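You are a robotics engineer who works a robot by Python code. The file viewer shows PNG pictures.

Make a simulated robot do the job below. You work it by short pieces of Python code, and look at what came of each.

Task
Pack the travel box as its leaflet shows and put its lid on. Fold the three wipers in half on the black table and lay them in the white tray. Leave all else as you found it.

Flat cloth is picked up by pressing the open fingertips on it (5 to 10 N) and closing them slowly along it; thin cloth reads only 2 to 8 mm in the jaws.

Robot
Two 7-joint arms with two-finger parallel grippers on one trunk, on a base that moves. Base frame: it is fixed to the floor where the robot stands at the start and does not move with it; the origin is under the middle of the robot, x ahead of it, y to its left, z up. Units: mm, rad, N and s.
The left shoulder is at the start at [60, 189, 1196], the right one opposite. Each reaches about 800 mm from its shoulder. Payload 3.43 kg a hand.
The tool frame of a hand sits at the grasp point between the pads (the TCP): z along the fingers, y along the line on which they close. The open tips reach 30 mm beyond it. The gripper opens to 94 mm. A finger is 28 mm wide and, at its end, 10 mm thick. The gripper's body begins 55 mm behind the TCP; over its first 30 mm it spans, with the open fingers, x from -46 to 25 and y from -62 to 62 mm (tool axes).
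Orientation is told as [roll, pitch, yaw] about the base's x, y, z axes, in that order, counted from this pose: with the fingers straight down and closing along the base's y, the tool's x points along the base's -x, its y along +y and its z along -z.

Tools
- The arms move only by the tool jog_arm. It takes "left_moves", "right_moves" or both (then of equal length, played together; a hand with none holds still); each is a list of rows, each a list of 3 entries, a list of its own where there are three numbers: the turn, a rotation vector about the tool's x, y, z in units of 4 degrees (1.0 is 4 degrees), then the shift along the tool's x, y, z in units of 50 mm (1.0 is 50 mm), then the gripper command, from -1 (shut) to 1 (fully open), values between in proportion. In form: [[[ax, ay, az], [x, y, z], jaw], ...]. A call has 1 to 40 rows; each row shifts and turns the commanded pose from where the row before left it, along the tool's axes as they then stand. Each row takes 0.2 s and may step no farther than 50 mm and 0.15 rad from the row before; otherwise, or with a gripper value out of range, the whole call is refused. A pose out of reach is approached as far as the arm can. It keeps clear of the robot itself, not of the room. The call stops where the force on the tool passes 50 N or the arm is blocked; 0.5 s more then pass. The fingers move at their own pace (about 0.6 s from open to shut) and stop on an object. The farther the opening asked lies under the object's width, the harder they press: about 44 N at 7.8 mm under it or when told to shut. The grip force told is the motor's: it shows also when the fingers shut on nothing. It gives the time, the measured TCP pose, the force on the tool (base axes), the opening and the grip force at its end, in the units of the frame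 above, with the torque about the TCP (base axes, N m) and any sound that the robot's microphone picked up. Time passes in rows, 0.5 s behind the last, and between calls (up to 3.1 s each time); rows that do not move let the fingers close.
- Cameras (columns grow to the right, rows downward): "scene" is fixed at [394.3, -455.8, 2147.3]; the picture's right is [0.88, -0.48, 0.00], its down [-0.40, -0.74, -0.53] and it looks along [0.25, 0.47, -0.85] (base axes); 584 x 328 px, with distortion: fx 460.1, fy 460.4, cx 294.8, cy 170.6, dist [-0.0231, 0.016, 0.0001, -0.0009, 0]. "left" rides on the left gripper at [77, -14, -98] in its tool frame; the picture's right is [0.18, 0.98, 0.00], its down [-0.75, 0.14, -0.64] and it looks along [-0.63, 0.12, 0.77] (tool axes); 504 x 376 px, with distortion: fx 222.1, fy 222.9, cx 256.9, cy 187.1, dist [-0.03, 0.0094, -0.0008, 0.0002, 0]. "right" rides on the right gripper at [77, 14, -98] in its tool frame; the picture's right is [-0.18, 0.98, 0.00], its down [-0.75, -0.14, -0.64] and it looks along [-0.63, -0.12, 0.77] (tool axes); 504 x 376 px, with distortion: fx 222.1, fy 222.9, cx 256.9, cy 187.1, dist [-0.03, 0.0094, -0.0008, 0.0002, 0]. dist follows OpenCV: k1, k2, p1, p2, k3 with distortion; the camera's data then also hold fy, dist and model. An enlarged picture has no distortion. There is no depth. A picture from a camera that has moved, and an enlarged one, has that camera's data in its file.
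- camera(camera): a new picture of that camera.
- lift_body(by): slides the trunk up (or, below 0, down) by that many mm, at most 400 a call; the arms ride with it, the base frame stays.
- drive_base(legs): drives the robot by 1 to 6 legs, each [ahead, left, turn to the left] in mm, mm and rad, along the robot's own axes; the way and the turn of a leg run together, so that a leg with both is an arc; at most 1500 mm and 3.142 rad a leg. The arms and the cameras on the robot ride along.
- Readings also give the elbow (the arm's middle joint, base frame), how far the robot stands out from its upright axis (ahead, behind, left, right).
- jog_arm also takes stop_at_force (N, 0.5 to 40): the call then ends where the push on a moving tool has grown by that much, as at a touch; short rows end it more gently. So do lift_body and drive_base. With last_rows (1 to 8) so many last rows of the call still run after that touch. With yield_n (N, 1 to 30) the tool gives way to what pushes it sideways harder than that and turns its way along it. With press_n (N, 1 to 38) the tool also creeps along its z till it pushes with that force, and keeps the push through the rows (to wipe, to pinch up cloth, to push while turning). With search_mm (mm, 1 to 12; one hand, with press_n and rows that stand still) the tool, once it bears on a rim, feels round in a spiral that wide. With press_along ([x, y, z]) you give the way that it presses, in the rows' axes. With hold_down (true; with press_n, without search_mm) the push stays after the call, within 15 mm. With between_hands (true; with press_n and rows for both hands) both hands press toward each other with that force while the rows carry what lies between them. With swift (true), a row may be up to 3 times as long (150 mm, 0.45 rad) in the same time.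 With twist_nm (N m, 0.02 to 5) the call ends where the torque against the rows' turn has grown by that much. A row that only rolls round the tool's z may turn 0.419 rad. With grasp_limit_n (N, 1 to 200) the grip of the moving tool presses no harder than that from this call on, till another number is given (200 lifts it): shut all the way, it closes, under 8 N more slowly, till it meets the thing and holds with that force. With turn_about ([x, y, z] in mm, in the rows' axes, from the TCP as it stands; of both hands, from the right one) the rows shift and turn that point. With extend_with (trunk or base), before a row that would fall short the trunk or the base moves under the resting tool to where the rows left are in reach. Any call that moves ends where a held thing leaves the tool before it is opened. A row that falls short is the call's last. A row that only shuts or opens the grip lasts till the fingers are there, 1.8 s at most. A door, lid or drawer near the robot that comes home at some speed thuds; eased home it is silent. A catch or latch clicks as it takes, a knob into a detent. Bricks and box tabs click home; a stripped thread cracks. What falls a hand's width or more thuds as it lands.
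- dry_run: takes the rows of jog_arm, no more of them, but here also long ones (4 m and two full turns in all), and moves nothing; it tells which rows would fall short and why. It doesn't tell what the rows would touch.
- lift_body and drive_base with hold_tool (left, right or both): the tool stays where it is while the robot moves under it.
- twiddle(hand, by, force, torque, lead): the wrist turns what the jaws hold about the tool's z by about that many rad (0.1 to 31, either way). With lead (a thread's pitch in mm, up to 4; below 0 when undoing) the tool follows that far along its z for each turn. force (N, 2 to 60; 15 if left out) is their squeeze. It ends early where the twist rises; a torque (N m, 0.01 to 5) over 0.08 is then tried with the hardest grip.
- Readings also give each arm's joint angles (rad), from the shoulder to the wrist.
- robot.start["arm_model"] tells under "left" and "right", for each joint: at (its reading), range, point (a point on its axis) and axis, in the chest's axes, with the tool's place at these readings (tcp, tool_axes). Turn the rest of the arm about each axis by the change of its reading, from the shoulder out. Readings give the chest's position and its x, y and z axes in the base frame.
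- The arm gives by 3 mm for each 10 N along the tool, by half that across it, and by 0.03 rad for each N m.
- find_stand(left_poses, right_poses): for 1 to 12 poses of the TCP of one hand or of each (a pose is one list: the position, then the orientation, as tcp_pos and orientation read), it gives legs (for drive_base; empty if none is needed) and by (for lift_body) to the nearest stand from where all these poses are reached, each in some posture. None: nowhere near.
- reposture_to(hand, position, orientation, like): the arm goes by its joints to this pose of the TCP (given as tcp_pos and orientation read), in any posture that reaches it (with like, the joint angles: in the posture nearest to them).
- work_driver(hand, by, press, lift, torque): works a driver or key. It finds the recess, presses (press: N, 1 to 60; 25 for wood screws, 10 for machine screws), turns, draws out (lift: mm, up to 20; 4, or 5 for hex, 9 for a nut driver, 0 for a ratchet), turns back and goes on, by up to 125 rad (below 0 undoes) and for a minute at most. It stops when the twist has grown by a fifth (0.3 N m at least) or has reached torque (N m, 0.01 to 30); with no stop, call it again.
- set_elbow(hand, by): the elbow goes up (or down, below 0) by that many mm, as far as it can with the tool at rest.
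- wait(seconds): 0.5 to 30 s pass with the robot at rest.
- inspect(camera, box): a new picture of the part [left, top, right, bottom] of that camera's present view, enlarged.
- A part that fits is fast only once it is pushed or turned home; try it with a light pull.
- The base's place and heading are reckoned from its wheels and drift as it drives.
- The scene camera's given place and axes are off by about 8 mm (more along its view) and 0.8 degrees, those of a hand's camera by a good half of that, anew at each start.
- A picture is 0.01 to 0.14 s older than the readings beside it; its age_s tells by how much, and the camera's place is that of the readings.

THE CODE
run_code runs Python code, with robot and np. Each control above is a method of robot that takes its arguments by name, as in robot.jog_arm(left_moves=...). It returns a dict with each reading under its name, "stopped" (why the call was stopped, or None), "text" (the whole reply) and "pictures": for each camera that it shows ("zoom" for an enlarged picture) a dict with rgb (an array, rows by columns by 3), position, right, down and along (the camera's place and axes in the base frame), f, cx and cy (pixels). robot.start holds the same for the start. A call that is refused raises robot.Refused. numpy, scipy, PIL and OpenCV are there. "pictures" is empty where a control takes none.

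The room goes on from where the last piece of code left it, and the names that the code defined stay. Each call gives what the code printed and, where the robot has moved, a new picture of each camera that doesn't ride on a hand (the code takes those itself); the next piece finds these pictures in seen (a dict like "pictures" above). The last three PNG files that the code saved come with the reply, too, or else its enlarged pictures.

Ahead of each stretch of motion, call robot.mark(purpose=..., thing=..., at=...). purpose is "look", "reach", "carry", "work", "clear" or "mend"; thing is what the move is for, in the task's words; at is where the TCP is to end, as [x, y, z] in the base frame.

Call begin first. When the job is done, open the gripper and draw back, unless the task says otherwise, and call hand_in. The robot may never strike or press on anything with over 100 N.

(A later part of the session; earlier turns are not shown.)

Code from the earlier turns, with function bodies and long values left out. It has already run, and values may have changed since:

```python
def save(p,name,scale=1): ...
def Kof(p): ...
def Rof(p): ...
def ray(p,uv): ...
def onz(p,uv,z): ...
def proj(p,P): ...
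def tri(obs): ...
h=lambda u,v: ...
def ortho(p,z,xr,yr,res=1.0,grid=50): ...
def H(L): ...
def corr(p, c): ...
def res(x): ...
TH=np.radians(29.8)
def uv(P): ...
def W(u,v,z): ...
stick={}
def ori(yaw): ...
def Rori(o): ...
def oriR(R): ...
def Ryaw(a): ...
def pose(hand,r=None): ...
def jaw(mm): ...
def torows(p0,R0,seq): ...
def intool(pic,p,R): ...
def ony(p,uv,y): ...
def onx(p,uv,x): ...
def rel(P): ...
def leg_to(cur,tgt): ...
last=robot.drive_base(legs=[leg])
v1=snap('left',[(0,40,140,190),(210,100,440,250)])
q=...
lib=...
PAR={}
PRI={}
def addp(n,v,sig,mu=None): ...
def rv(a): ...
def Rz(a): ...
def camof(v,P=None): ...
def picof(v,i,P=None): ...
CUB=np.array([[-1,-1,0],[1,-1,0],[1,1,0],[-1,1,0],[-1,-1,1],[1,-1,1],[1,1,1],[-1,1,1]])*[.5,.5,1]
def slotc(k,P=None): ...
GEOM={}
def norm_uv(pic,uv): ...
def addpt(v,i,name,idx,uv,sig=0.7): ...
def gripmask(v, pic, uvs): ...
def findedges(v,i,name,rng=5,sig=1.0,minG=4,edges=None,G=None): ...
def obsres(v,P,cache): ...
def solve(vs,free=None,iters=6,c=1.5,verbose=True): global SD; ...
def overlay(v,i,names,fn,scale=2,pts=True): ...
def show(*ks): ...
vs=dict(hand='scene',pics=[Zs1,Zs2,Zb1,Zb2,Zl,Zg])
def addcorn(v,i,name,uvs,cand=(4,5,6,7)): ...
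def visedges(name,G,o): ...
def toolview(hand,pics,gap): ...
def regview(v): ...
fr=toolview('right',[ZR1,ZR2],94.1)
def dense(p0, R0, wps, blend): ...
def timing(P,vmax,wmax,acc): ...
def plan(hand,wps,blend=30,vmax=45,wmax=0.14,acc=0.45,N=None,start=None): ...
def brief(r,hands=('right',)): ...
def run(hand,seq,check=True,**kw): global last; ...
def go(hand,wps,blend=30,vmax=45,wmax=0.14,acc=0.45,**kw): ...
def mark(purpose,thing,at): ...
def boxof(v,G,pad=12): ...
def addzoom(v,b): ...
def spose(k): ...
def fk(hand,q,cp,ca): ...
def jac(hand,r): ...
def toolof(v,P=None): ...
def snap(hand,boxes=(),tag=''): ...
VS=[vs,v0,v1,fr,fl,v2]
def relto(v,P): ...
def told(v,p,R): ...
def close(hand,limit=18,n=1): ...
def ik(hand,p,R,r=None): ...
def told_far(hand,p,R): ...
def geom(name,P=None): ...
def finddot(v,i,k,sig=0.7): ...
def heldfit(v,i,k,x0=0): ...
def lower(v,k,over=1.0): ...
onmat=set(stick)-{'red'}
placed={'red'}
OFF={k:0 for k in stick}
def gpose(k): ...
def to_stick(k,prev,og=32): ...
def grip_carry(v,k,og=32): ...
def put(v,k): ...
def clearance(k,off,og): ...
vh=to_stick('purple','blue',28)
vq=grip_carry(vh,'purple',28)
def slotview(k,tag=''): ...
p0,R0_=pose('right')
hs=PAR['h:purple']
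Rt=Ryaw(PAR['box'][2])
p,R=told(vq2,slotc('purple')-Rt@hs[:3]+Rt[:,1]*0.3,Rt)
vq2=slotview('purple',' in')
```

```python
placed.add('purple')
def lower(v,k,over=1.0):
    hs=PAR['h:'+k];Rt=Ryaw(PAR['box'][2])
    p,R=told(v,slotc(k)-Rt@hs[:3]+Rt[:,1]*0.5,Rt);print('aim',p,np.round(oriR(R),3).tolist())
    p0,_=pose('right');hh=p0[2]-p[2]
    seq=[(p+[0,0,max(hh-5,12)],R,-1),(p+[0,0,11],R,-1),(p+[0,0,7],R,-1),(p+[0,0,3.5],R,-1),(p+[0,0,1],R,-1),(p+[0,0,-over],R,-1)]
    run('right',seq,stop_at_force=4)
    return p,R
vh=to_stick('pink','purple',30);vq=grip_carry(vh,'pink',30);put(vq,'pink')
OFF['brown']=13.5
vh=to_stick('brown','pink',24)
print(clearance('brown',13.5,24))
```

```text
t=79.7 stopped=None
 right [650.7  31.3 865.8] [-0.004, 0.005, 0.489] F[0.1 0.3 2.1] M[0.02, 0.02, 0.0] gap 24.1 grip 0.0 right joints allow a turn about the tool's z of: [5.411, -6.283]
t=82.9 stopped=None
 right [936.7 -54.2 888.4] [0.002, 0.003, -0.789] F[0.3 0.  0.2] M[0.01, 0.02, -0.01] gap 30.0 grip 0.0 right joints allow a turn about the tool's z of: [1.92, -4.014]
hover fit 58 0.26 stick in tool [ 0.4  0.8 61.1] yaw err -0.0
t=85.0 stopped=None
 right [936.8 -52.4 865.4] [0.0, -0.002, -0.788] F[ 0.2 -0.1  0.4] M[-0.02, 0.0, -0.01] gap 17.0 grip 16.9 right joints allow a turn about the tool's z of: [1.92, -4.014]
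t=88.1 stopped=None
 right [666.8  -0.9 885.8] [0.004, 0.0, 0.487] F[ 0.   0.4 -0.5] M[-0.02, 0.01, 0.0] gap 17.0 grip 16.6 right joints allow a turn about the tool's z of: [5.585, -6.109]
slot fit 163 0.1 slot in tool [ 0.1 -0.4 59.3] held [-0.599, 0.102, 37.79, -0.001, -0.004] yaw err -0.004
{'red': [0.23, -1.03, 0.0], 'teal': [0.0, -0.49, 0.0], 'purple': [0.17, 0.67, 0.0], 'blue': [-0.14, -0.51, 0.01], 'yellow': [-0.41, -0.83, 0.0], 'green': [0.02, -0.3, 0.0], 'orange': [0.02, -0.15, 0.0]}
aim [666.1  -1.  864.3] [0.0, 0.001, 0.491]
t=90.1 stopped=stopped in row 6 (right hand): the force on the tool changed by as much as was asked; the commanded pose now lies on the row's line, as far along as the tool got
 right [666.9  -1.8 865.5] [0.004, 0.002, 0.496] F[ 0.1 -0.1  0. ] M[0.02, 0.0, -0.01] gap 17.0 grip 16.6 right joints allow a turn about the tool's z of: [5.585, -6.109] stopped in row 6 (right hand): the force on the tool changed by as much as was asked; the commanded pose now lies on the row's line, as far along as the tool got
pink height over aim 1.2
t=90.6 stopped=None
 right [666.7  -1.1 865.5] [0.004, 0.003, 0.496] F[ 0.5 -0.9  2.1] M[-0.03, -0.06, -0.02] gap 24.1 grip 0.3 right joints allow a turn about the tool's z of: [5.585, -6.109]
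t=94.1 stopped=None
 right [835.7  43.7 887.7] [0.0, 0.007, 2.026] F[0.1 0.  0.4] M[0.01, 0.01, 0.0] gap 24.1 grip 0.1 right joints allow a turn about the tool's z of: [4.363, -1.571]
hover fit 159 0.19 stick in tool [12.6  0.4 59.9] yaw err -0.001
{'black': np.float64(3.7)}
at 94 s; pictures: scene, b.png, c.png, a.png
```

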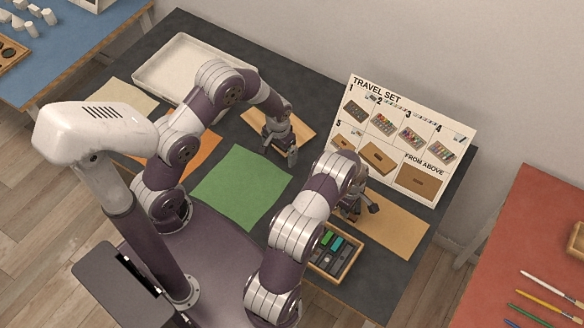

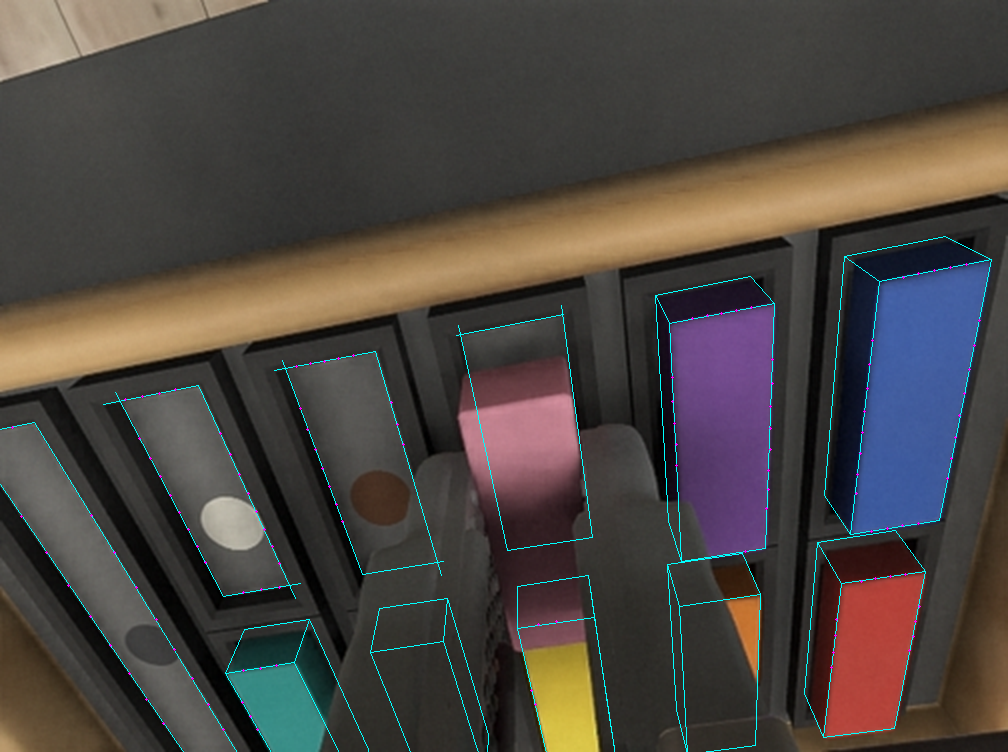

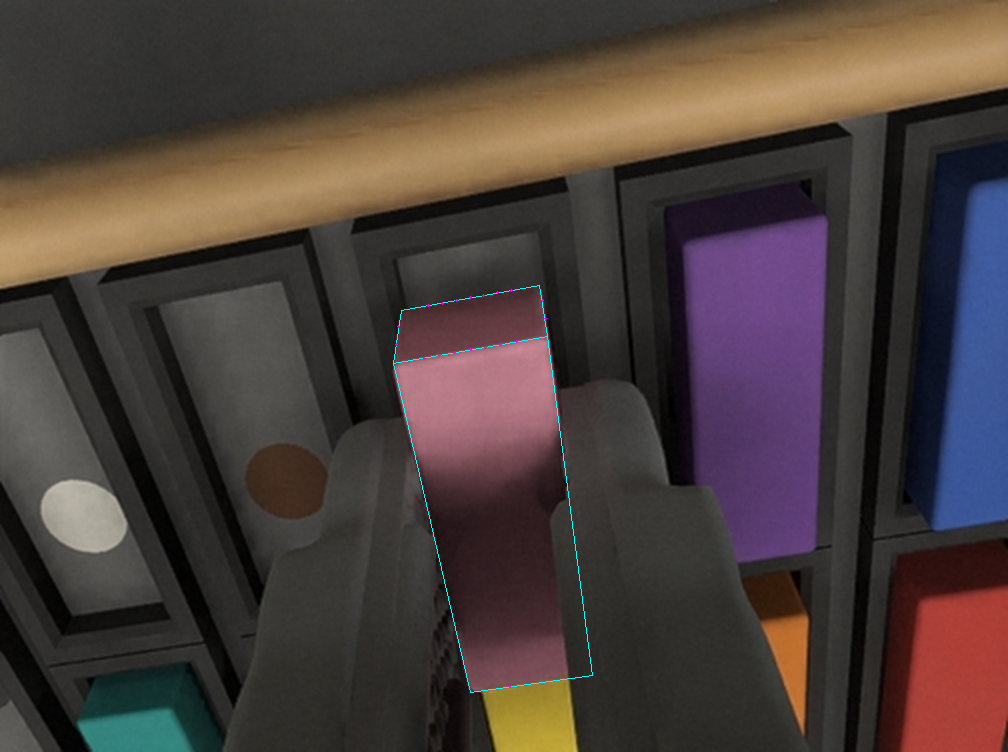

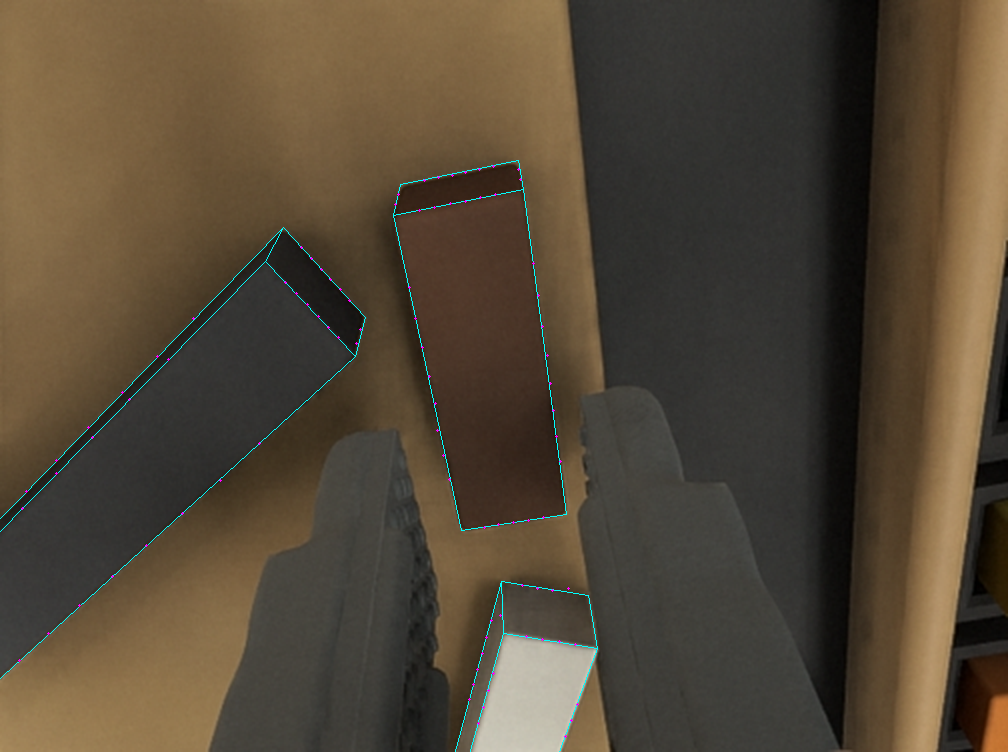

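```python
GZ=38.5
vq=grip_carry(vh,'brown',24)
assert abs(PAR['h:brown'][4])<0.04
put(vq,'brown')
vh=to_stick('white','brown',32);vq=grip_carry(vh,'white',32);put(vq,'white')
vh=to_stick('black','white',32)
```

```text
t=96.0 stopped=None
 right [835.3  43.6 866.7] [0.0, 0.002, 2.028] F[-0.1 -0.3  0.3] M[0.05, -0.02, 0.0] gap 17.0 grip 17.0 right joints allow a turn about the tool's z of: [4.363, -1.396]
t=99.5 stopped=None
 right [696.  -26.5 885.5] [0.004, 0.002, 0.492] F[ 0.2 -0.2  0.1] M[0.03, 0.01, -0.01] gap 17.0 grip 17.0 right joints allow a turn about the tool's z of: [5.585, -3.142]
slot fit 141 0.1 slot in tool [13.3  0.9 58.7] held [13.164, -0.012, 39.441, 0.001, -0.008] yaw err 0.0
{'red': [0.22, -1.02, 0.0], 'pink': [-0.15, -0.27, 0.01], 'teal': [0.0, -0.5, 0.0], 'purple': [0.12, 0.65, 0.0], 'blue': [-0.17, -0.52, 0.01], 'yellow': [-0.4, -0.82, 0.0], 'green': [0.11, -0.31, 0.0], 'orange': [0.03, -0.15, 0.0]}
aim [695.1 -25.2 866.3] [0.002, 0.001, 0.492]
t=101.4 stopped=stopped in row 6 (right hand): the force on the tool changed by as much as was asked; the commanded pose now lies on the row's line, as far along as the tool got
 right [695.3 -24.8 866.3] [0.002, 0.002, 0.492] F[0.6 0.1 1.5] M[0.01, -0.01, 0.0] gap 17.0 grip 16.9 right joints allow a turn about the tool's z of: [5.585, -5.934] stopped in row 6 (right hand): the force on the tool changed by as much as was asked; the commanded pose now lies on the row's line, as far along as the tool got
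brown height over aim 0.0
t=102.0 stopped=None
 right [695.5 -25.3 866.5] [0.004, 0.003, 0.492] F[-0.2 -0.4  0. ] M[0.07, -0.03, 0.0] gap 24.1 grip 0.1 right joints allow a turn about the tool's z of: [5.585, -5.934]
t=105.0 stopped=None
 right [813.1 101.8 888.9] [-0.004, 0.007, 1.651] F[ 0.2 -0.3  0.2] M[0.05, 0.03, 0.01] gap 32.1 grip 0.0 right joints allow a turn about the tool's z of: [3.84, -1.92]
hover fit 96 0.18 stick in tool [ 0.8 -0.1 60.9] yaw err 0.004
t=106.9 stopped=None
 right [813.9 100.  867.3] [0.002, -0.005, 1.651] F[ 0.2 -0.4  0.5] M[0.02, 0.02, 0.0] gap 17.2 grip 15.9 right joints allow a turn about the tool's z of: [3.84, -1.92]
t=109.8 stopped=None
 right [701.  -64.1 884.6] [0.0, -0.003, 0.494] F[-0.2  0.1  0.2] M[-0.01, -0.03, 0.0] gap 17.0 grip 16.0 right joints allow a turn about the tool's z of: [5.76, -5.76]
slot fit 72 0.09 slot in tool [ 0.2  0.9 57.8] held [-0.746, 0.175, 39.396, 0.002, -0.001] yaw err 0.003
{'red': [0.22, -1.02, 0.0], 'pink': [-0.13, -0.25, 0.01], 'teal': [0.0, -0.45, 0.0], 'purple': [0.14, 0.66, 0.0], 'brown': [-0.37, 0.46, 0.0], 'blue': [-0.17, -0.52, 0.01], 'yellow': [-0.4, -0.83, 0.0], 'green': [0.07, -0.32, 0.0], 'orange': [0.03, -0.15, 0.0]}
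aim [699.8 -63.3 866.2] [-0.0, 0.002, 0.491]
t=111.7 stopped=stopped in row 6 (right hand): the force on the tool changed by as much as was asked; the commanded pose now lies on the row's line, as far along as the tool got
 right [699.6 -63.5 866.3] [0.002, -0.002, 0.485] F[0.  0.1 0. ] M[0.0, 0.0, 0.01] gap 17.0 grip 16.3 right joints allow a turn about the tool's z of: [5.76, -5.76] stopped in row 6 (right hand): the force on the tool changed by as much as was asked; the commanded pose now lies on the row's line, as far along as the tool got
white height over aim 0.1
t=112.3 stopped=None
 right [700.2 -63.1 866.7] [-0.003, 0.007, 0.485] F[-0.2 -0.3 -0.1] M[0.05, -0.02, 0.0] gap 24.1 grip 0.1 right joints allow a turn about the tool's z of: [5.76, -5.76]
t=114.5 stopped=None
 right [899.1  75.6 889.2] [0.002, -0.005, 0.986] F[-0.1 -0.1 -0.1] M[0.03, -0.02, 0.0] gap 32.1 grip 0.1 right joints allow a turn about the tool's z of: [3.316, -2.443]
hover fit 60 0.4 stick in tool [ 0.7 -0.1 60.8] yaw err 0.001
at 115 s; pictures: scene, b.png, c.png, a.png
```

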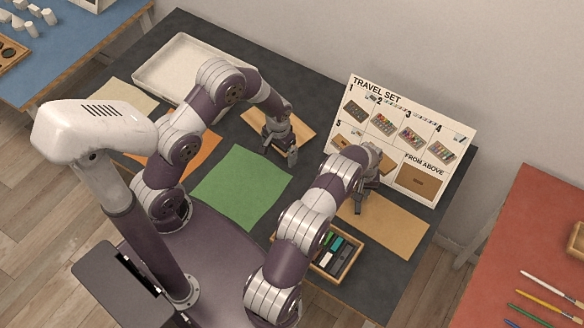

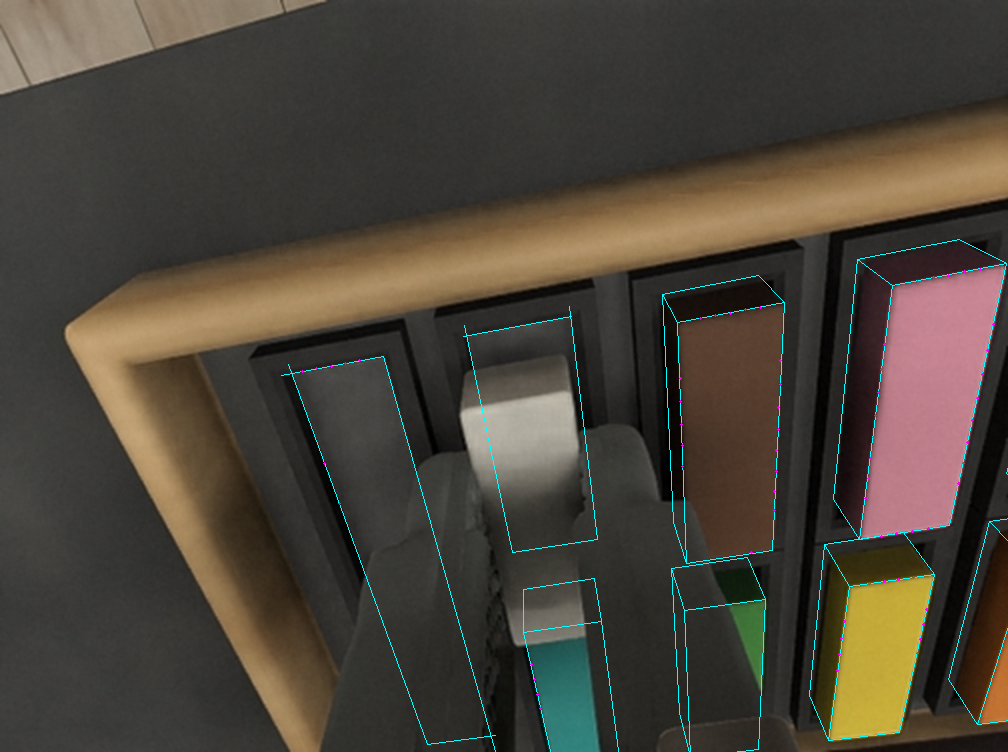

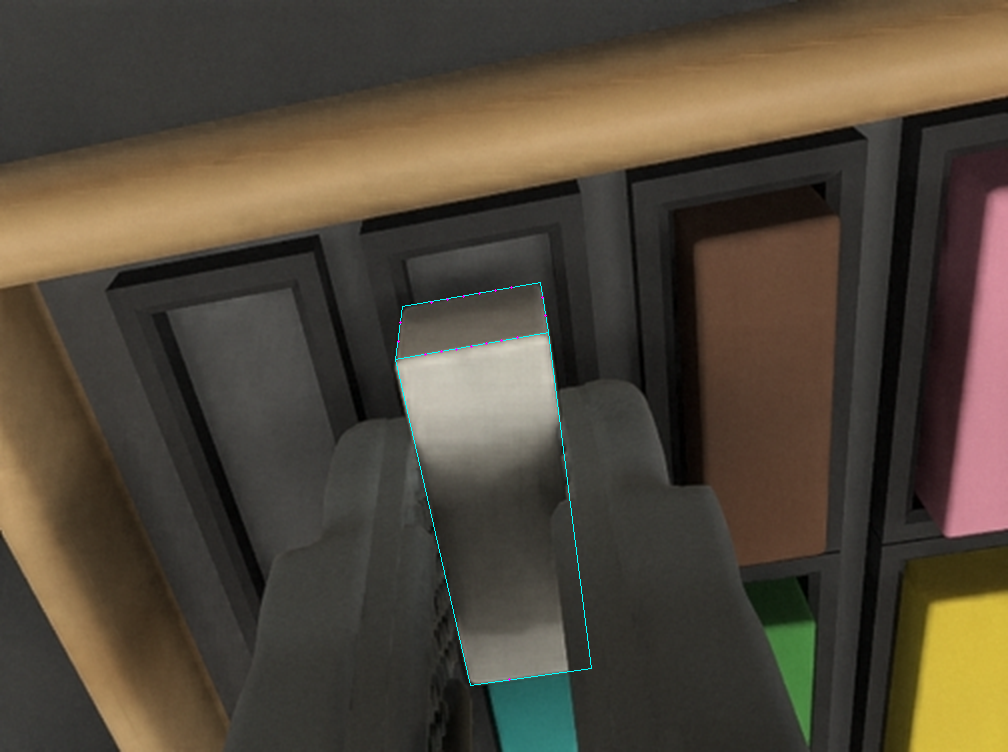

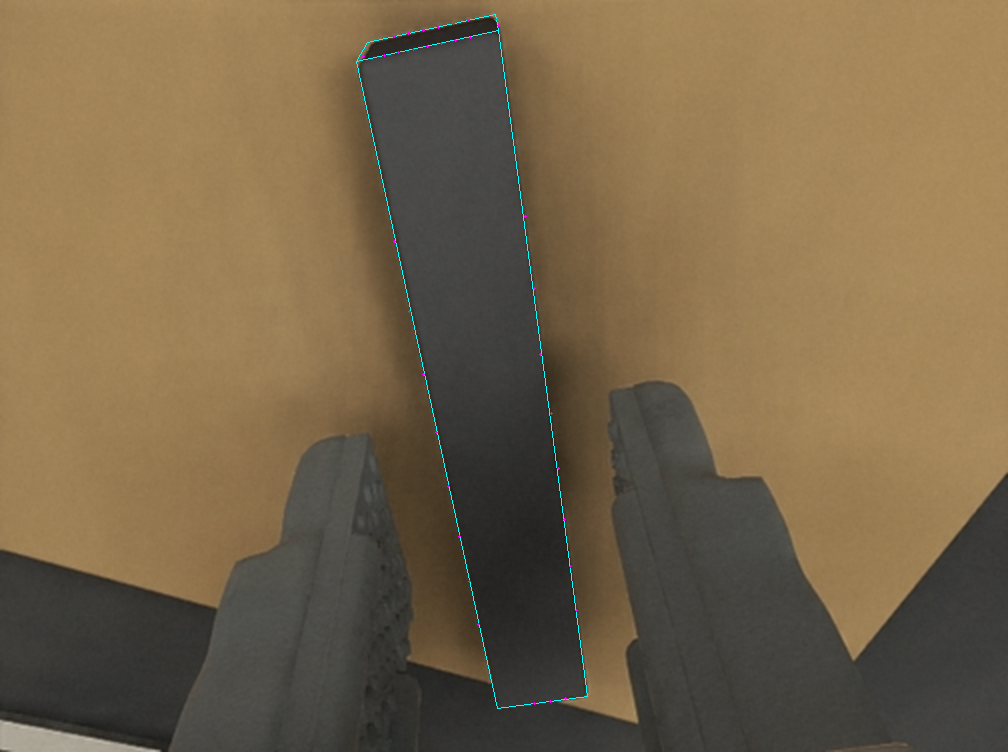

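```python
k='black';p,R=told(vh,*gpose(k));mark('reach','black stick',p)
run('right',[(p+[0,0,13],R,jaw(32)),(p+[0,0,4],R,jaw(32)),(p,R,jaw(32)),(p,R,-1)],grasp_limit_n=18)
assert 14.5<last['right_finger_gap']<19.5
vg=snap('right',[(160,0,370,215)],'black held');t=heldfit(vg,1,k,0);HB=PAR['h:black'].copy();print(HB.round(3).tolist());overlay(t,1,['h:black'],'a.png')
onmat.discard(k)
p0,R0_=pose('right');Rt=Ryaw(PAR['box'][2]);p,R=told_far('right',slotc(k)-Rt@HB[:3]+[0,0,20]+Rt[:,1]*0.4,Rt)
mark('carry','black stick',p-[0,0,20])
go('right',[(p0+[0,0,64],R0_,-1),(p+[0,0,44],R,-1),(p,R,-1)],blend=[31,22])
addp('in:white',[0,0,0],[.8,.8,.02])
vq=slotview('black',' slot')
```

```text
t=117.3 stopped=None
 right [898.3  75.2 868.1] [0.003, 0.002, 0.986] F[0.3 0.  0.1] M[0.01, -0.03, -0.01] gap 17.2 grip 16.5 right joints allow a turn about the tool's z of: [3.316, -2.443]
[-0.442, 0.153, 37.179, -0.0, -0.105]
t=120.2 stopped=None
 right [745.1 -80.2 883.8] [-0.004, -0.004, 0.496] F[ 0.   0.  -0.6] M[0.01, 0.0, 0.01] gap 17.2 grip 16.5 right joints allow a turn about the tool's z of: [3.142, -2.793]
slot fit 74 0.31 slot in tool [ 0.4  0.8 56.9] held [-0.402, 0.387, 39.222, -0.012, -0.002] yaw err 0.009
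at 120 s; pictures: scene, a.png, b.png, c.png
```

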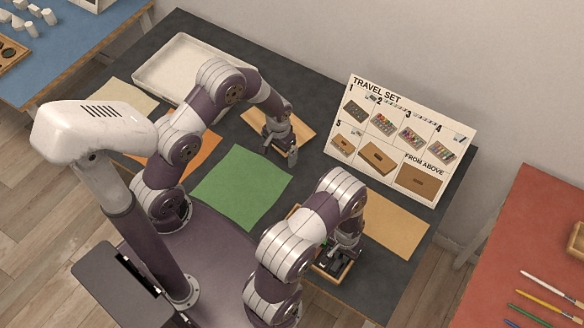

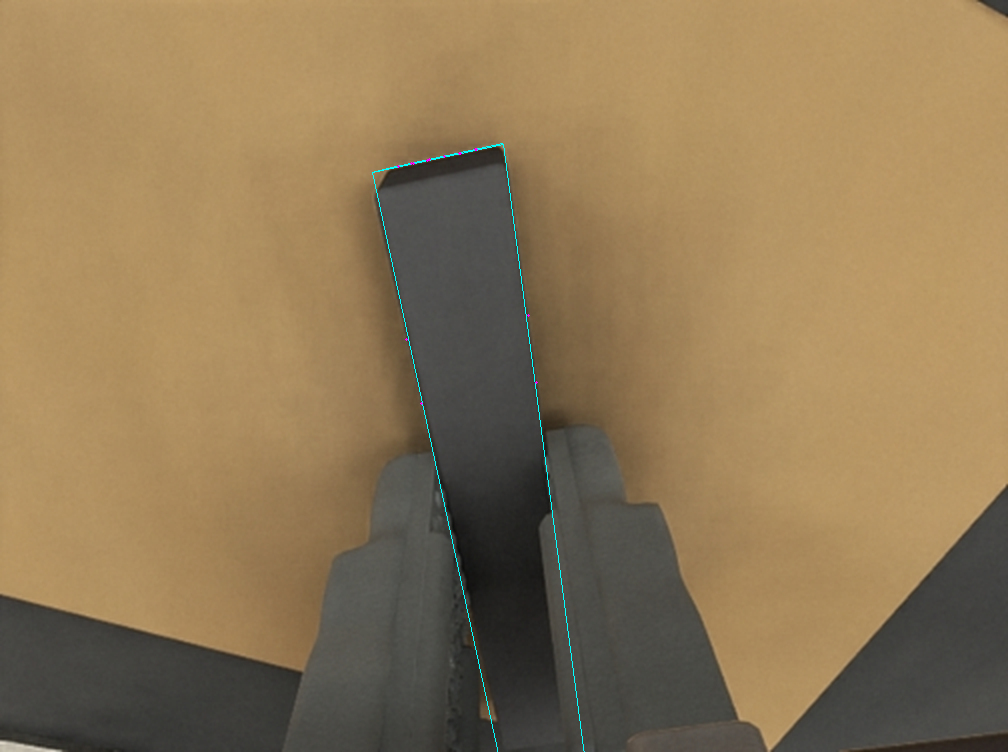

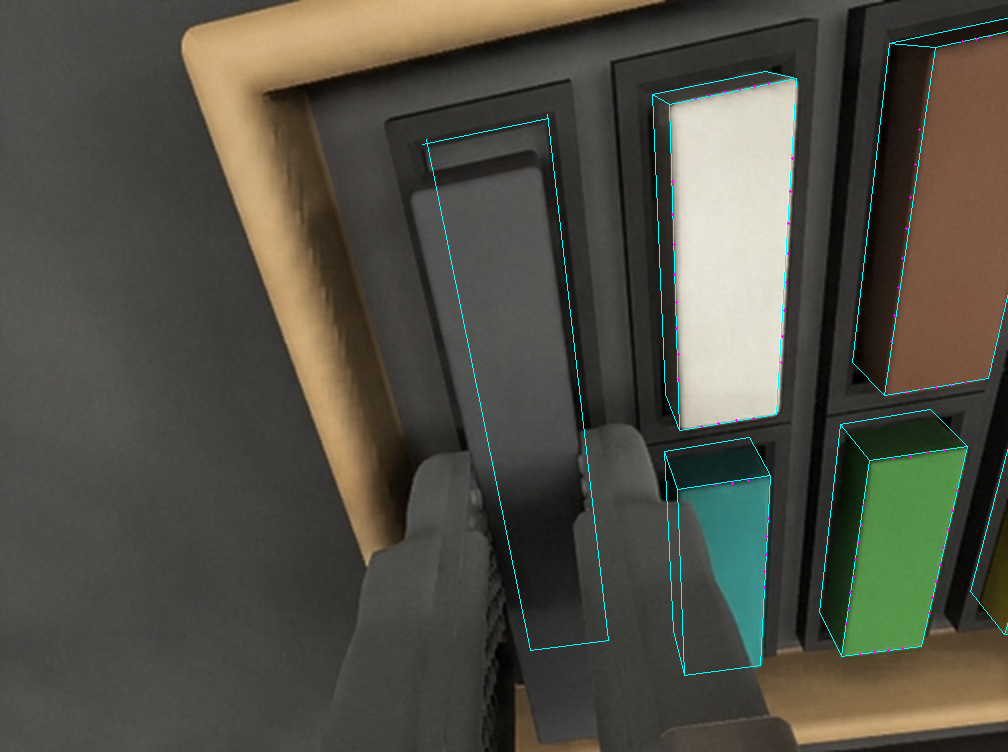

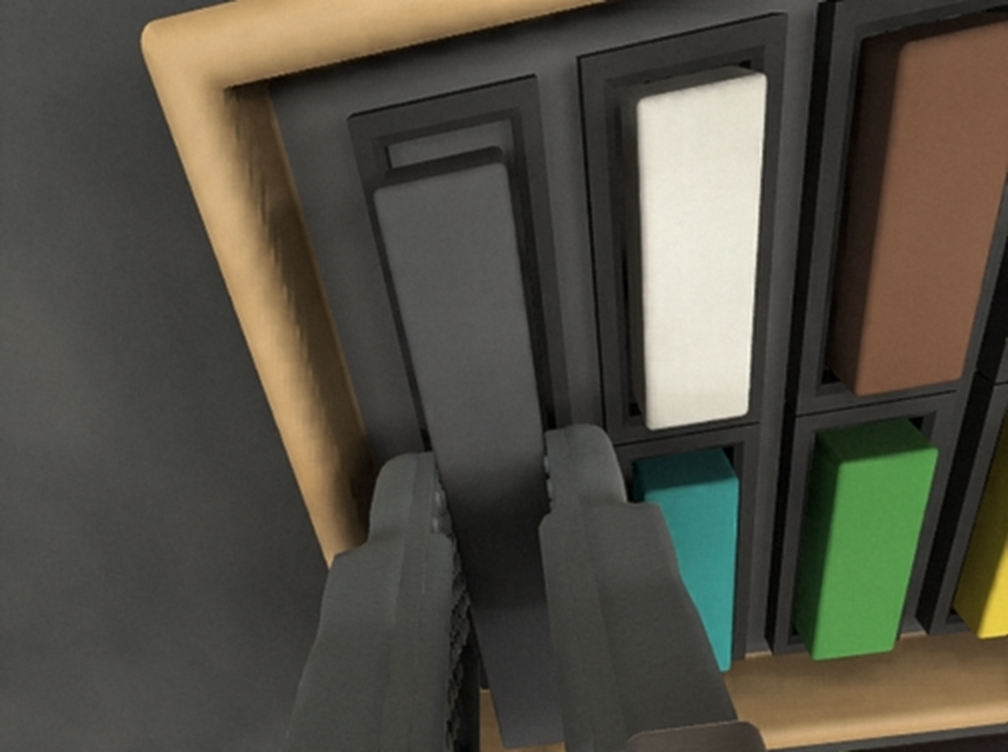

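```python
solve([vq],free=[vq['id'],'in:white'],iters=4,verbose=True)
t=dict(hand='right',pics=vq['pics'],gap=13,obs={},id=fr['id'],p=np.zeros(3),R=np.eye(3),tool=True)
addp('h:black',[-0.4,0.1,39.2,0,0],[2,.3,.7,.005,.01])
for rng in (2,1.5):
    findedges(t,1,'h:black',rng,minG=1.5,edges=[(0,3),(4,7),(4,5),(6,7)]);solve([t],free=['h:black'],iters=3)
print(PAR['h:black'].round(3).tolist(),relto(vq,slotc('black')),oriR(toolof(vq)[1])[2]-PAR['box'][2],PAR['in:white'].round(2).tolist())
overlay(t,1,['h:black'],'a.png')
```

```text
fit: n 74 median |r| by view [0.13]
fit: n 16 median |r| by view [0.07]
fit: n 16 median |r| by view [0.06]
[-0.383, 0.131, 39.249, -0.0, -0.001] [-0.   0.5 56.8] 0.0031922111339206527 [-0.4, 0.59, -0.0]
at 120 s; pictures: a.png
```

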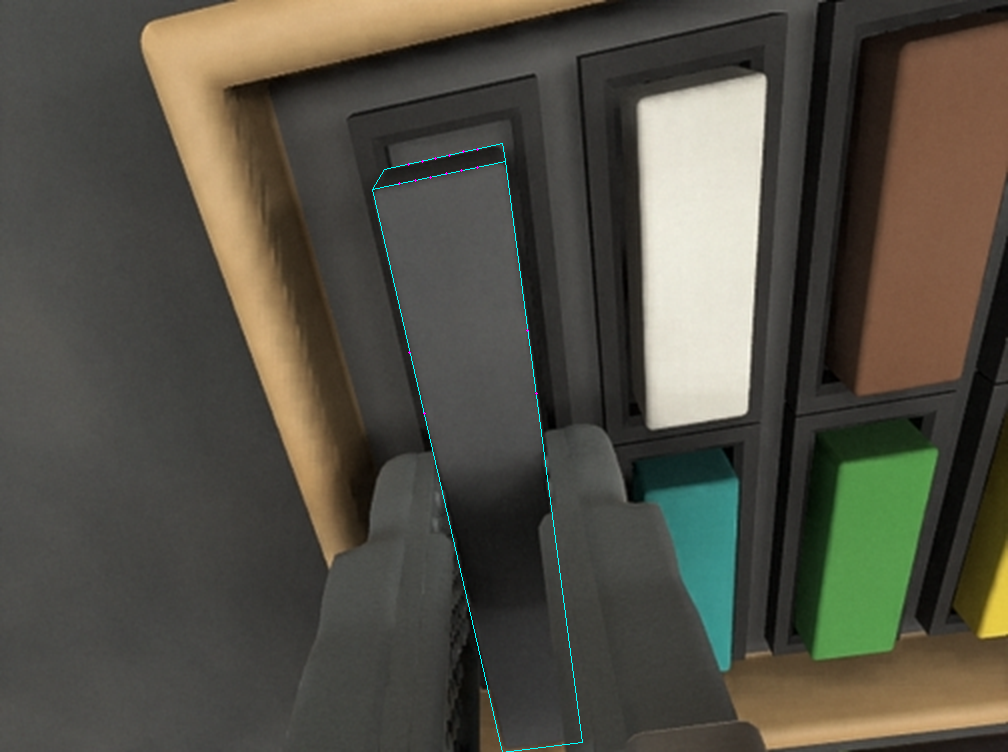

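```python
put(vq,'black')
vb=slotview('black',' in')
vl=snap('left',[(235,135,445,250),(290,185,350,240)],'lid');save(vl['pics'][1],'a.png',2)
```

```text
aim [744.7 -79.7 866.2] [-0.001, -0.0, 0.493]
t=122.1 stopped=stopped in row 6 (right hand): the force on the tool changed by as much as was asked; the commanded pose now lies on the row's line, as far along as the tool got
 right [744.6 -80.1 867.3] [0.003, 0.002, 0.489] F[ 0.2 -0.2 -0.2] M[0.03, 0.02, 0.01] gap 17.2 grip 16.4 right joints allow a turn about the tool's z of: [5.934, -2.793] stopped in row 6 (right hand): the force on the tool changed by as much as was asked; the commanded pose now lies on the row's line, as far along as the tool got
black height over aim 1.1
Traceback (most recent call last):
  File "code35", line 3, in <module>
    vb=slotview('black',' in')
  File "code29", line 7, in slotview
    for kk in placed: findedges(v,2,'in:'+kk,rng,edges=[(4,5),(5,6),(6,7),(4,7)])
                      ~~~~~~~~~^^^^^^^^^^^^^^^^^^^^^^^^^^^^^^^^^^^^^^^^^^^^^^^^^^
  File "code21", line 10, in geom
    return _geom(name,P)
KeyError: 'in:black'
at 122 s; pictures: scene, 250_zoom.png, 251_zoom.png
```

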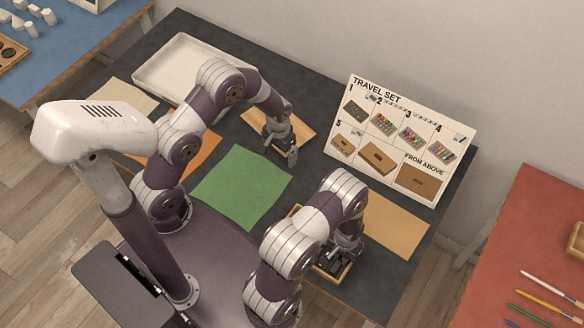

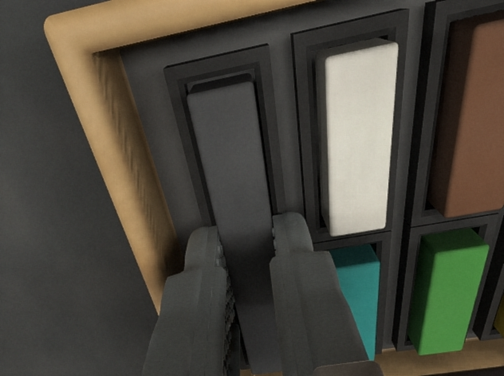

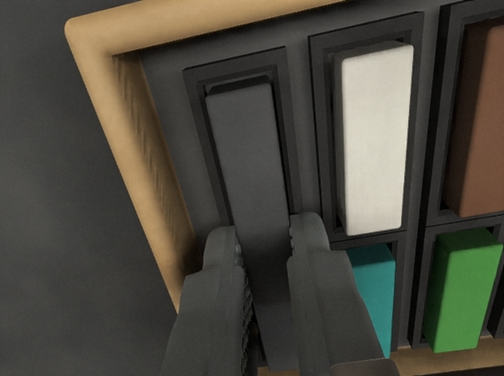

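```python
addp('in:black',[0,0,0],[.8,.8,.02])
vl=snap('left',[(235,135,445,250),(290,185,350,240)],'lid')
solve(VS,iters=3);show('S','Cleft','Aleft','Aright','box','zm')
# lid model: plate and knob
addp('ld',[251,151,4.5,59,17,23],[5,5,2,3,2,5])
def lidgeom(name,P):
    t,tag=name.split(':')[:2];s=P['lid:'+tag];d=P['ld'];R=Rz(s[3])@rv([s[4],s[5],0])
    G=CUB*d[:3]-[0,0,d[2]] if t=='lid' else CUB*d[3:]
    return G@R.T+s[:3]
GEOM['lid']=lidgeom;GEOM['knob']=lidgeom
exec(lib[lib.index('def solve'):lib.index('def overlay')].replace("(k=='Aleft' and v['hand']=='left')","k=='A'+v['hand']").replace("if a!=k}","if a!=k and not a.startswith('knob')}"))
P=onz(picof(vs,4),H([(507,40),(935,410),(642,631),(219,236)]),831);c=P.mean(0);d=P[0]-P[1]+P[3]-P[2];print(c,np.linalg.norm(P-np.roll(P,-1,0),axis=1))
addp('lid:0',[c[0],c[1],831,np.arctan2(d[1],d[0]),0,0],[20,20,6,.2,.001,.001])
addcorn(vs,4,'lid:0',[(507,39),(936,410),(642,632),(218,236)])
addcorn(vs,4,'knob:0',[(539,231),(638,320),(606,346),(504,254)])
VS.append(vl);solve(VS,iters=2)
overlay(vl,1,['lid:0','knob:0'],'a.png');overlay(vs,4,['lid:0','knob:0'],'b.png');save(vl['pics'][2],'c.png',2)
```

```text
fit: n 5420 median |r| by view [0.16, 0.14, 0.19, 0.36, 0.1, 0.18, 0.24, 0.08, 0.06, 0.22, 0.09, 0.18, 0.11, 0.22, 0.12, 0.18, 0.11, 0.19, 0.1, 0.26, 0.11, 0.26, 0.11, 0.19, 0.1, 0.17, 0.09, 0.4]
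S [-6.233, -7.529, 18.389, -0.638, 0.228, 1.163] +- [2.64, 2.25, 2.58, 0.09, 0.1, 0.17]
Cleft [0.25, -0.199, -1.651, 0.343, -0.148, -0.008] +- [0.8, 0.67, 1.09, 0.2, 0.28, 0.2]
Aleft [-0.002, -0.003, -0.002, 0.0, 0.002, 0.001, 0.001] +- [0.0, 0.0, 0.0, 0.0, 0.0, 0.0, 0.0]
Aright [0.001, 0.008, -0.001, -0.007, -0.002, -0.001, -0.004] +- [0.0, 0.0, 0.0, 0.0, 0.0, 0.0, 0.0]
box [704.426, -1.326, 0.496, 825.248] +- [0.73, 0.78, 0.0, 1.03]
zm [825.461] +- [1.14]
[800.4 469.9 831. ] [251.1 150.6 250.9 149.9]
fit: n 5436 median |r| by view [0.16, 0.14, 0.19, 0.36, 0.1, 0.18, 0.24, 0.08, 0.06, 0.22, 0.09, 0.18, 0.11, 0.22, 0.12, 0.18, 0.11, 0.19, 0.1, 0.26, 0.11, 0.26, 0.11, 0.19, 0.1, 0.17, 0.09, 0.4]
at 122 s; pictures: a.png, b.png, c.png
```

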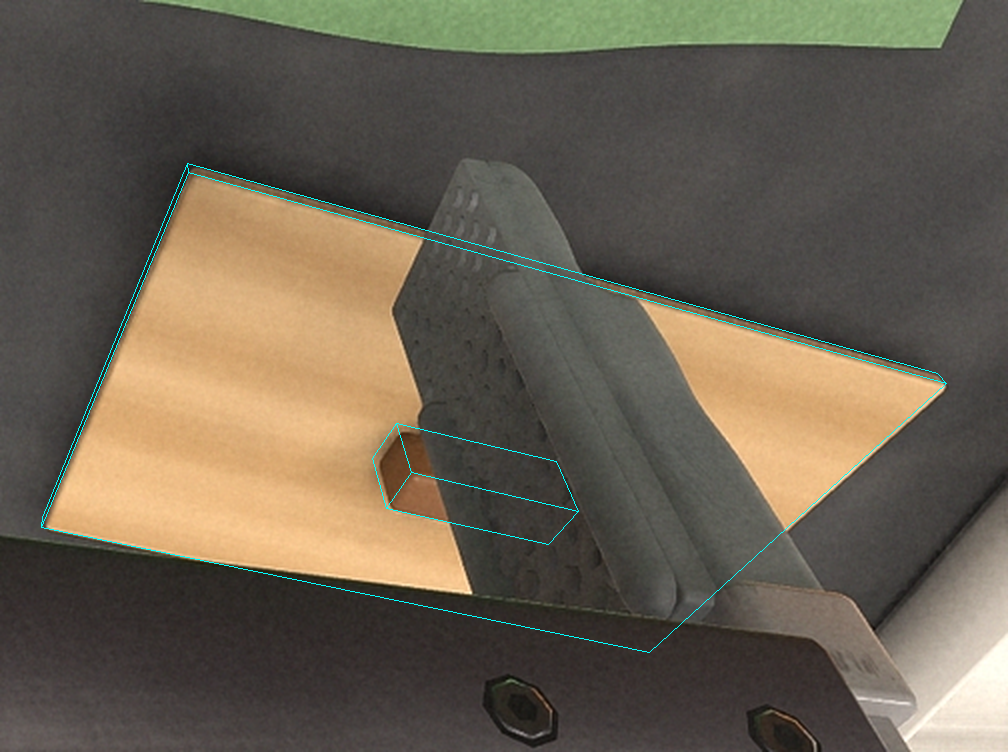

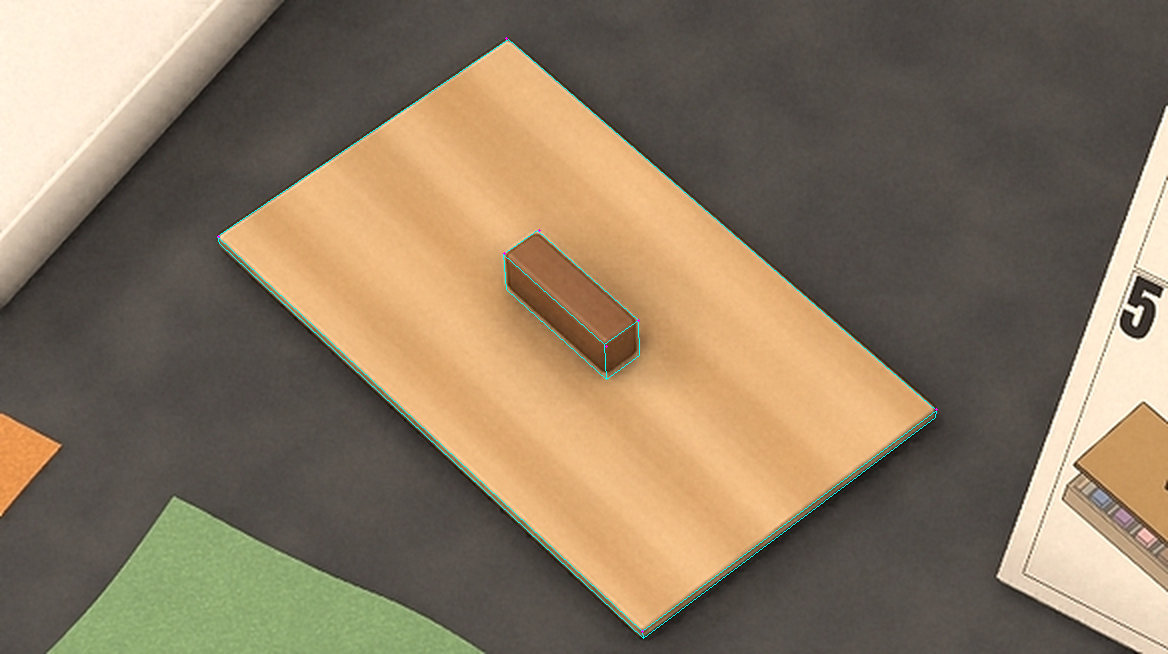

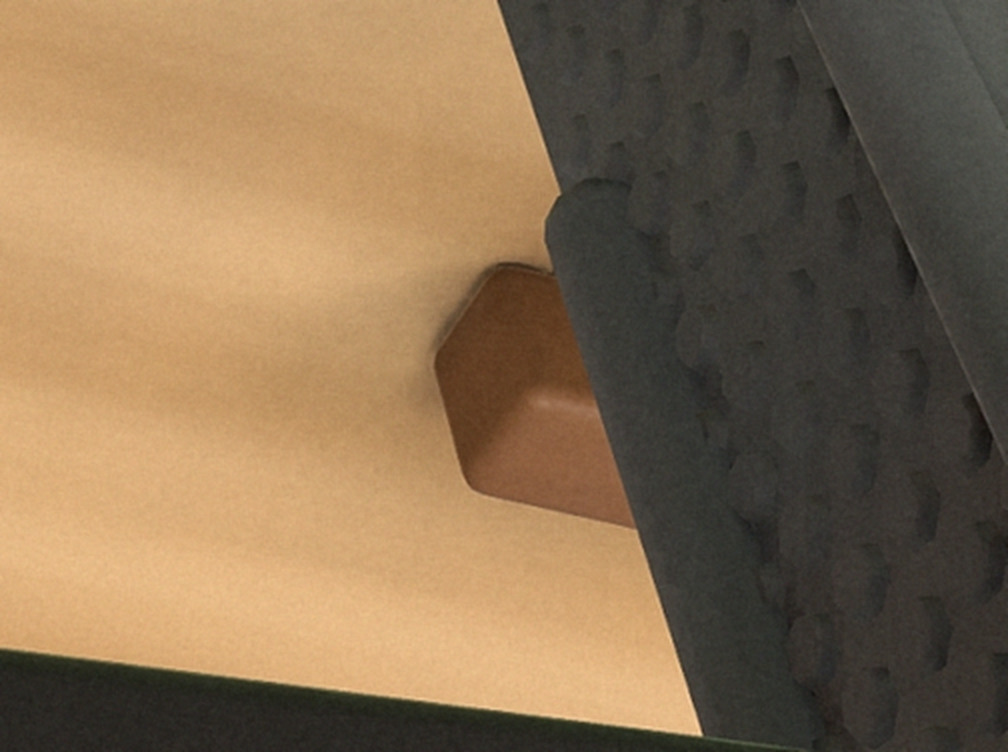

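```python
# the left hand has not moved since v1: use v1's pose for these pictures
VS.remove(vl);v1['pics']+=vl['pics'][1:];il=len(v1['pics'])-2
addcorn(v1,il,'lid:0',[(190,176),(46,528),(945,385)][:3],cand=(4,5,6,7)) if 0 else None
q=proj(picof(v1,il),geom('lid:0')[4:]);u=H([(190,175),(46,529),(946,385)])
addpt(v1,il,'lid:0',[4+int(np.argmin(np.linalg.norm(q-a,axis=1))) for a in u],u,1.0)
for rng in (3,2):
    findedges(vs,4,'knob:0',rng);solve(VS,iters=2,verbose=False)
show('lid:0','ld','Cleft','S');print(uv(PAR['lid:0'][:3]))
def go2(wl,wr,blend=30,vmax=45,wmax=0.14,acc=0.45,dry=False,**kw):
    global last
    bl=blend if isinstance(blend,tuple) else (blend,blend)
    n=max(len(plan('left',wl,bl[0],vmax,wmax,acc)),len(plan('right',wr,bl[1],vmax,wmax,acc)))
    return run2(plan('left',wl,bl[0],vmax,wmax,acc,N=n),plan('right',wr,bl[1],vmax,wmax,acc,N=n),dry=dry,**kw)
def run2(sl,sr,dry=False,check=True,**kw):
    global last
    a=dict(left_moves=torows(*pose('left'),sl),right_moves=torows(*pose('right'),sr))
    if check:
        t=robot.dry_run(**a)['text']
        if dry: print(len(sl),'rows:',t);return
        if 'every row is in reach' not in t: raise RuntimeError(t)
    last=robot.jog_arm(**a,**kw);brief(last,('left','right'));return last
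lp=PAR['lid:0'];LG=lp[:3]+[0,0,30+5];LR=Ryaw(lp[3]);print(lp[3]-TH)
bc=np.r_[PAR['box'][:2],PAR['box'][3]];BR=Ryaw(PAR['box'][2]+np.pi/2)
for park,yw in [(W(585,-640,1010),TH+0.0),(W(585,-620,1030),TH+0.9)]:
    sl=[(LG+[0,0,40],LR,0),(LG,LR,0),(LG+[0,0,70],LR,0),(W(700,-150,940),BR,0),(bc+[0,0,115],BR,0),(bc+[0,0,60],BR,0)]
    sr=[(pose('right')[0]+[0,0,60],pose('right')[1],0)]+[(park,Ryaw(yw),0)]*5
    run2(sl,sr,dry=True)
```

```text
Traceback (most recent call last):
  File "code37", line 3, in <module>
    VS.remove(vl);v1['pics']+=vl['pics'][1:];il=len(v1['pics'])-2
    ~~~~~~~~~^^^^
ValueError: The truth value of an array with more than one element is ambiguous. Use a.any() or a.all()
at 122 s; pictures: none, as the robot has not moved
```

```python
VS=[v for v in VS if v is not vl];v1['pics']+=vl['pics'][1:];il=len(v1['pics'])-2
q=proj(picof(v1,il),geom('lid:0')[4:]);u=H([(190,175),(46,529),(946,385)])
addpt(v1,il,'lid:0',[4+int(np.argmin(np.linalg.norm(q-a,axis=1))) for a in u],u,1.0)
for rng in (3,2):
    findedges(vs,4,'knob:0',rng);solve(VS,iters=2,verbose=False)
show('lid:0','ld','Cleft','S');print(uv(PAR['lid:0'][:3]))
def go2(wl,wr,blend=30,vmax=45,wmax=0.14,acc=0.45,dry=False,**kw):
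    global last
    bl=blend if isinstance(blend,tuple) else (blend,blend)
    n=max(len(plan('left',wl,bl[0],vmax,wmax,acc)),len(plan('right',wr,bl[1],vmax,wmax,acc)))
    return run2(plan('left',wl,bl[0],vmax,wmax,acc,N=n),plan('right',wr,bl[1],vmax,wmax,acc,N=n),dry=dry,**kw)
def run2(sl,sr,dry=False,check=True,**kw):
    global last
    a=dict(left_moves=torows(*pose('left'),sl),right_moves=torows(*pose('right'),sr))
    if check:
        t=robot.dry_run(**a)['text']
        if dry: print(len(sl),'rows:',t);return
        if 'every row is in reach' not in t: raise RuntimeError(t)
    last=robot.jog_arm(**a,**kw);brief(last,('left','right'));return last
lp=PAR['lid:0'];LG=lp[:3]+[0,0,30+5];LR=Ryaw(lp[3]);print(lp[3]-TH)
bc=np.r_[PAR['box'][:2],PAR['box'][3]];BR=Ryaw(PAR['box'][2]+np.pi/2)
for park,yw in [(W(585,-640,1010),TH+0.0),(W(585,-620,1030),TH+0.9)]:
    sl=[(LG+[0,0,40],LR,0),(LG,LR,0),(LG+[0,0,70],LR,0),(W(700,-150,940),BR,0),(bc+[0,0,115],BR,0),(bc+[0,0,60],BR,0)]
    sr=[(pose('right')[0]+[0,0,60],pose('right')[1],0)]+[(park,Ryaw(yw),0)]*5
    run2(sl,sr,dry=True)
```

```text
lid:0 [801.007, 471.086, 830.717, 1.836, -0.0, -0.0] +- [1.96, 1.72, 1.95, 0.0, 0.0, 0.0]
ld [251.671, 150.906, 4.5, 58.427, 16.711, 20.465] +- [1.4, 1.02, 2.0, 0.61, 0.39, 0.67]
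Cleft [0.195, -0.221, -1.708, 0.333, -0.119, -0.005] +- [0.78, 0.6, 1.08, 0.18, 0.27, 0.19]
S [-6.144, -7.296, 18.412, -0.649, 0.232, 1.165] +- [2.57, 2.16, 2.56, 0.08, 0.1, 0.16]
[929.2  10.7 830.7]
1.315959553176978
6 rows: every row is in reach
6 rows: every row is in reach
at 122 s; pictures: scene
```

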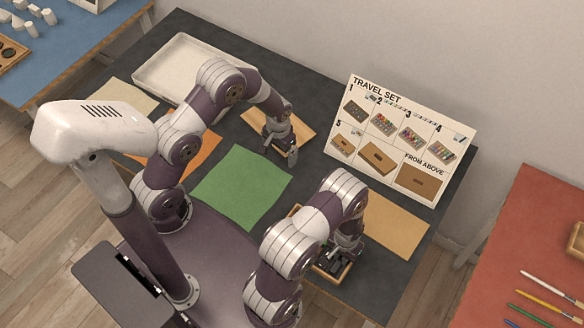

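```python
p0,R0_=pose('right');mark('clear','black stick',p0+[0,0,30])
run('right',[(p0,R0_,jaw(24))],check=False)
p0,R0_=pose('right');park=W(585,-625,1015)
p,R=told_far('left',LG,LR);mark('reach','lid',p)
go2([(p+[0,0,70],R,jaw(40)),(p+[0,0,36],R,jaw(40))],[(p0+[0,0,80],R0_,jaw(24)),(park,Ryaw(TH+0.3),jaw(24))],blend=(35,45))
vl2=snap('left',[(190,40,330,200),(100,0,420,215)],'lid hover')
vr=snap('right',[(290,20,504,240)],'park')
Zbox=robot.inspect(camera='scene',box=[262,195,375,290])['pictures']['zoom'];save(Zbox,'c.png',2)
overlay(vl2,0,['lid:0','knob:0'],'a.png');overlay(vr,1,['in:'+k for k in stick],'b.png')
```

```text
t=122.6 stopped=None
 right [745.5 -79.8 867.5] [0.003, 0.003, 0.489] F[ 0.2 -0.2  0.1] M[0.04, 0.03, 0.0] gap 24.1 grip 0.0 right joints allow a turn about the tool's z of: [5.934, -2.793]
t=126.3 stopped=None
 left [797.9 471.5 900.6] [0.003, 0.0, 1.832] F[-0.1  0.2 -0.1] M[-0.03, -0.01, 0.0] gap 39.9 grip 0.0
 right [ 817.1 -251.9 1015. ] [-0.004, -0.004, 0.82] F[0.1 0.  0. ] M[0.01, 0.02, 0.0] gap 24.1 grip 0.1 left joints allow a turn about the tool's z of: [4.189, -1.745] right joints allow a turn about the tool's z of: [4.014, -1.92]
at 126 s; pictures: scene, c.png, a.png, b.png
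```

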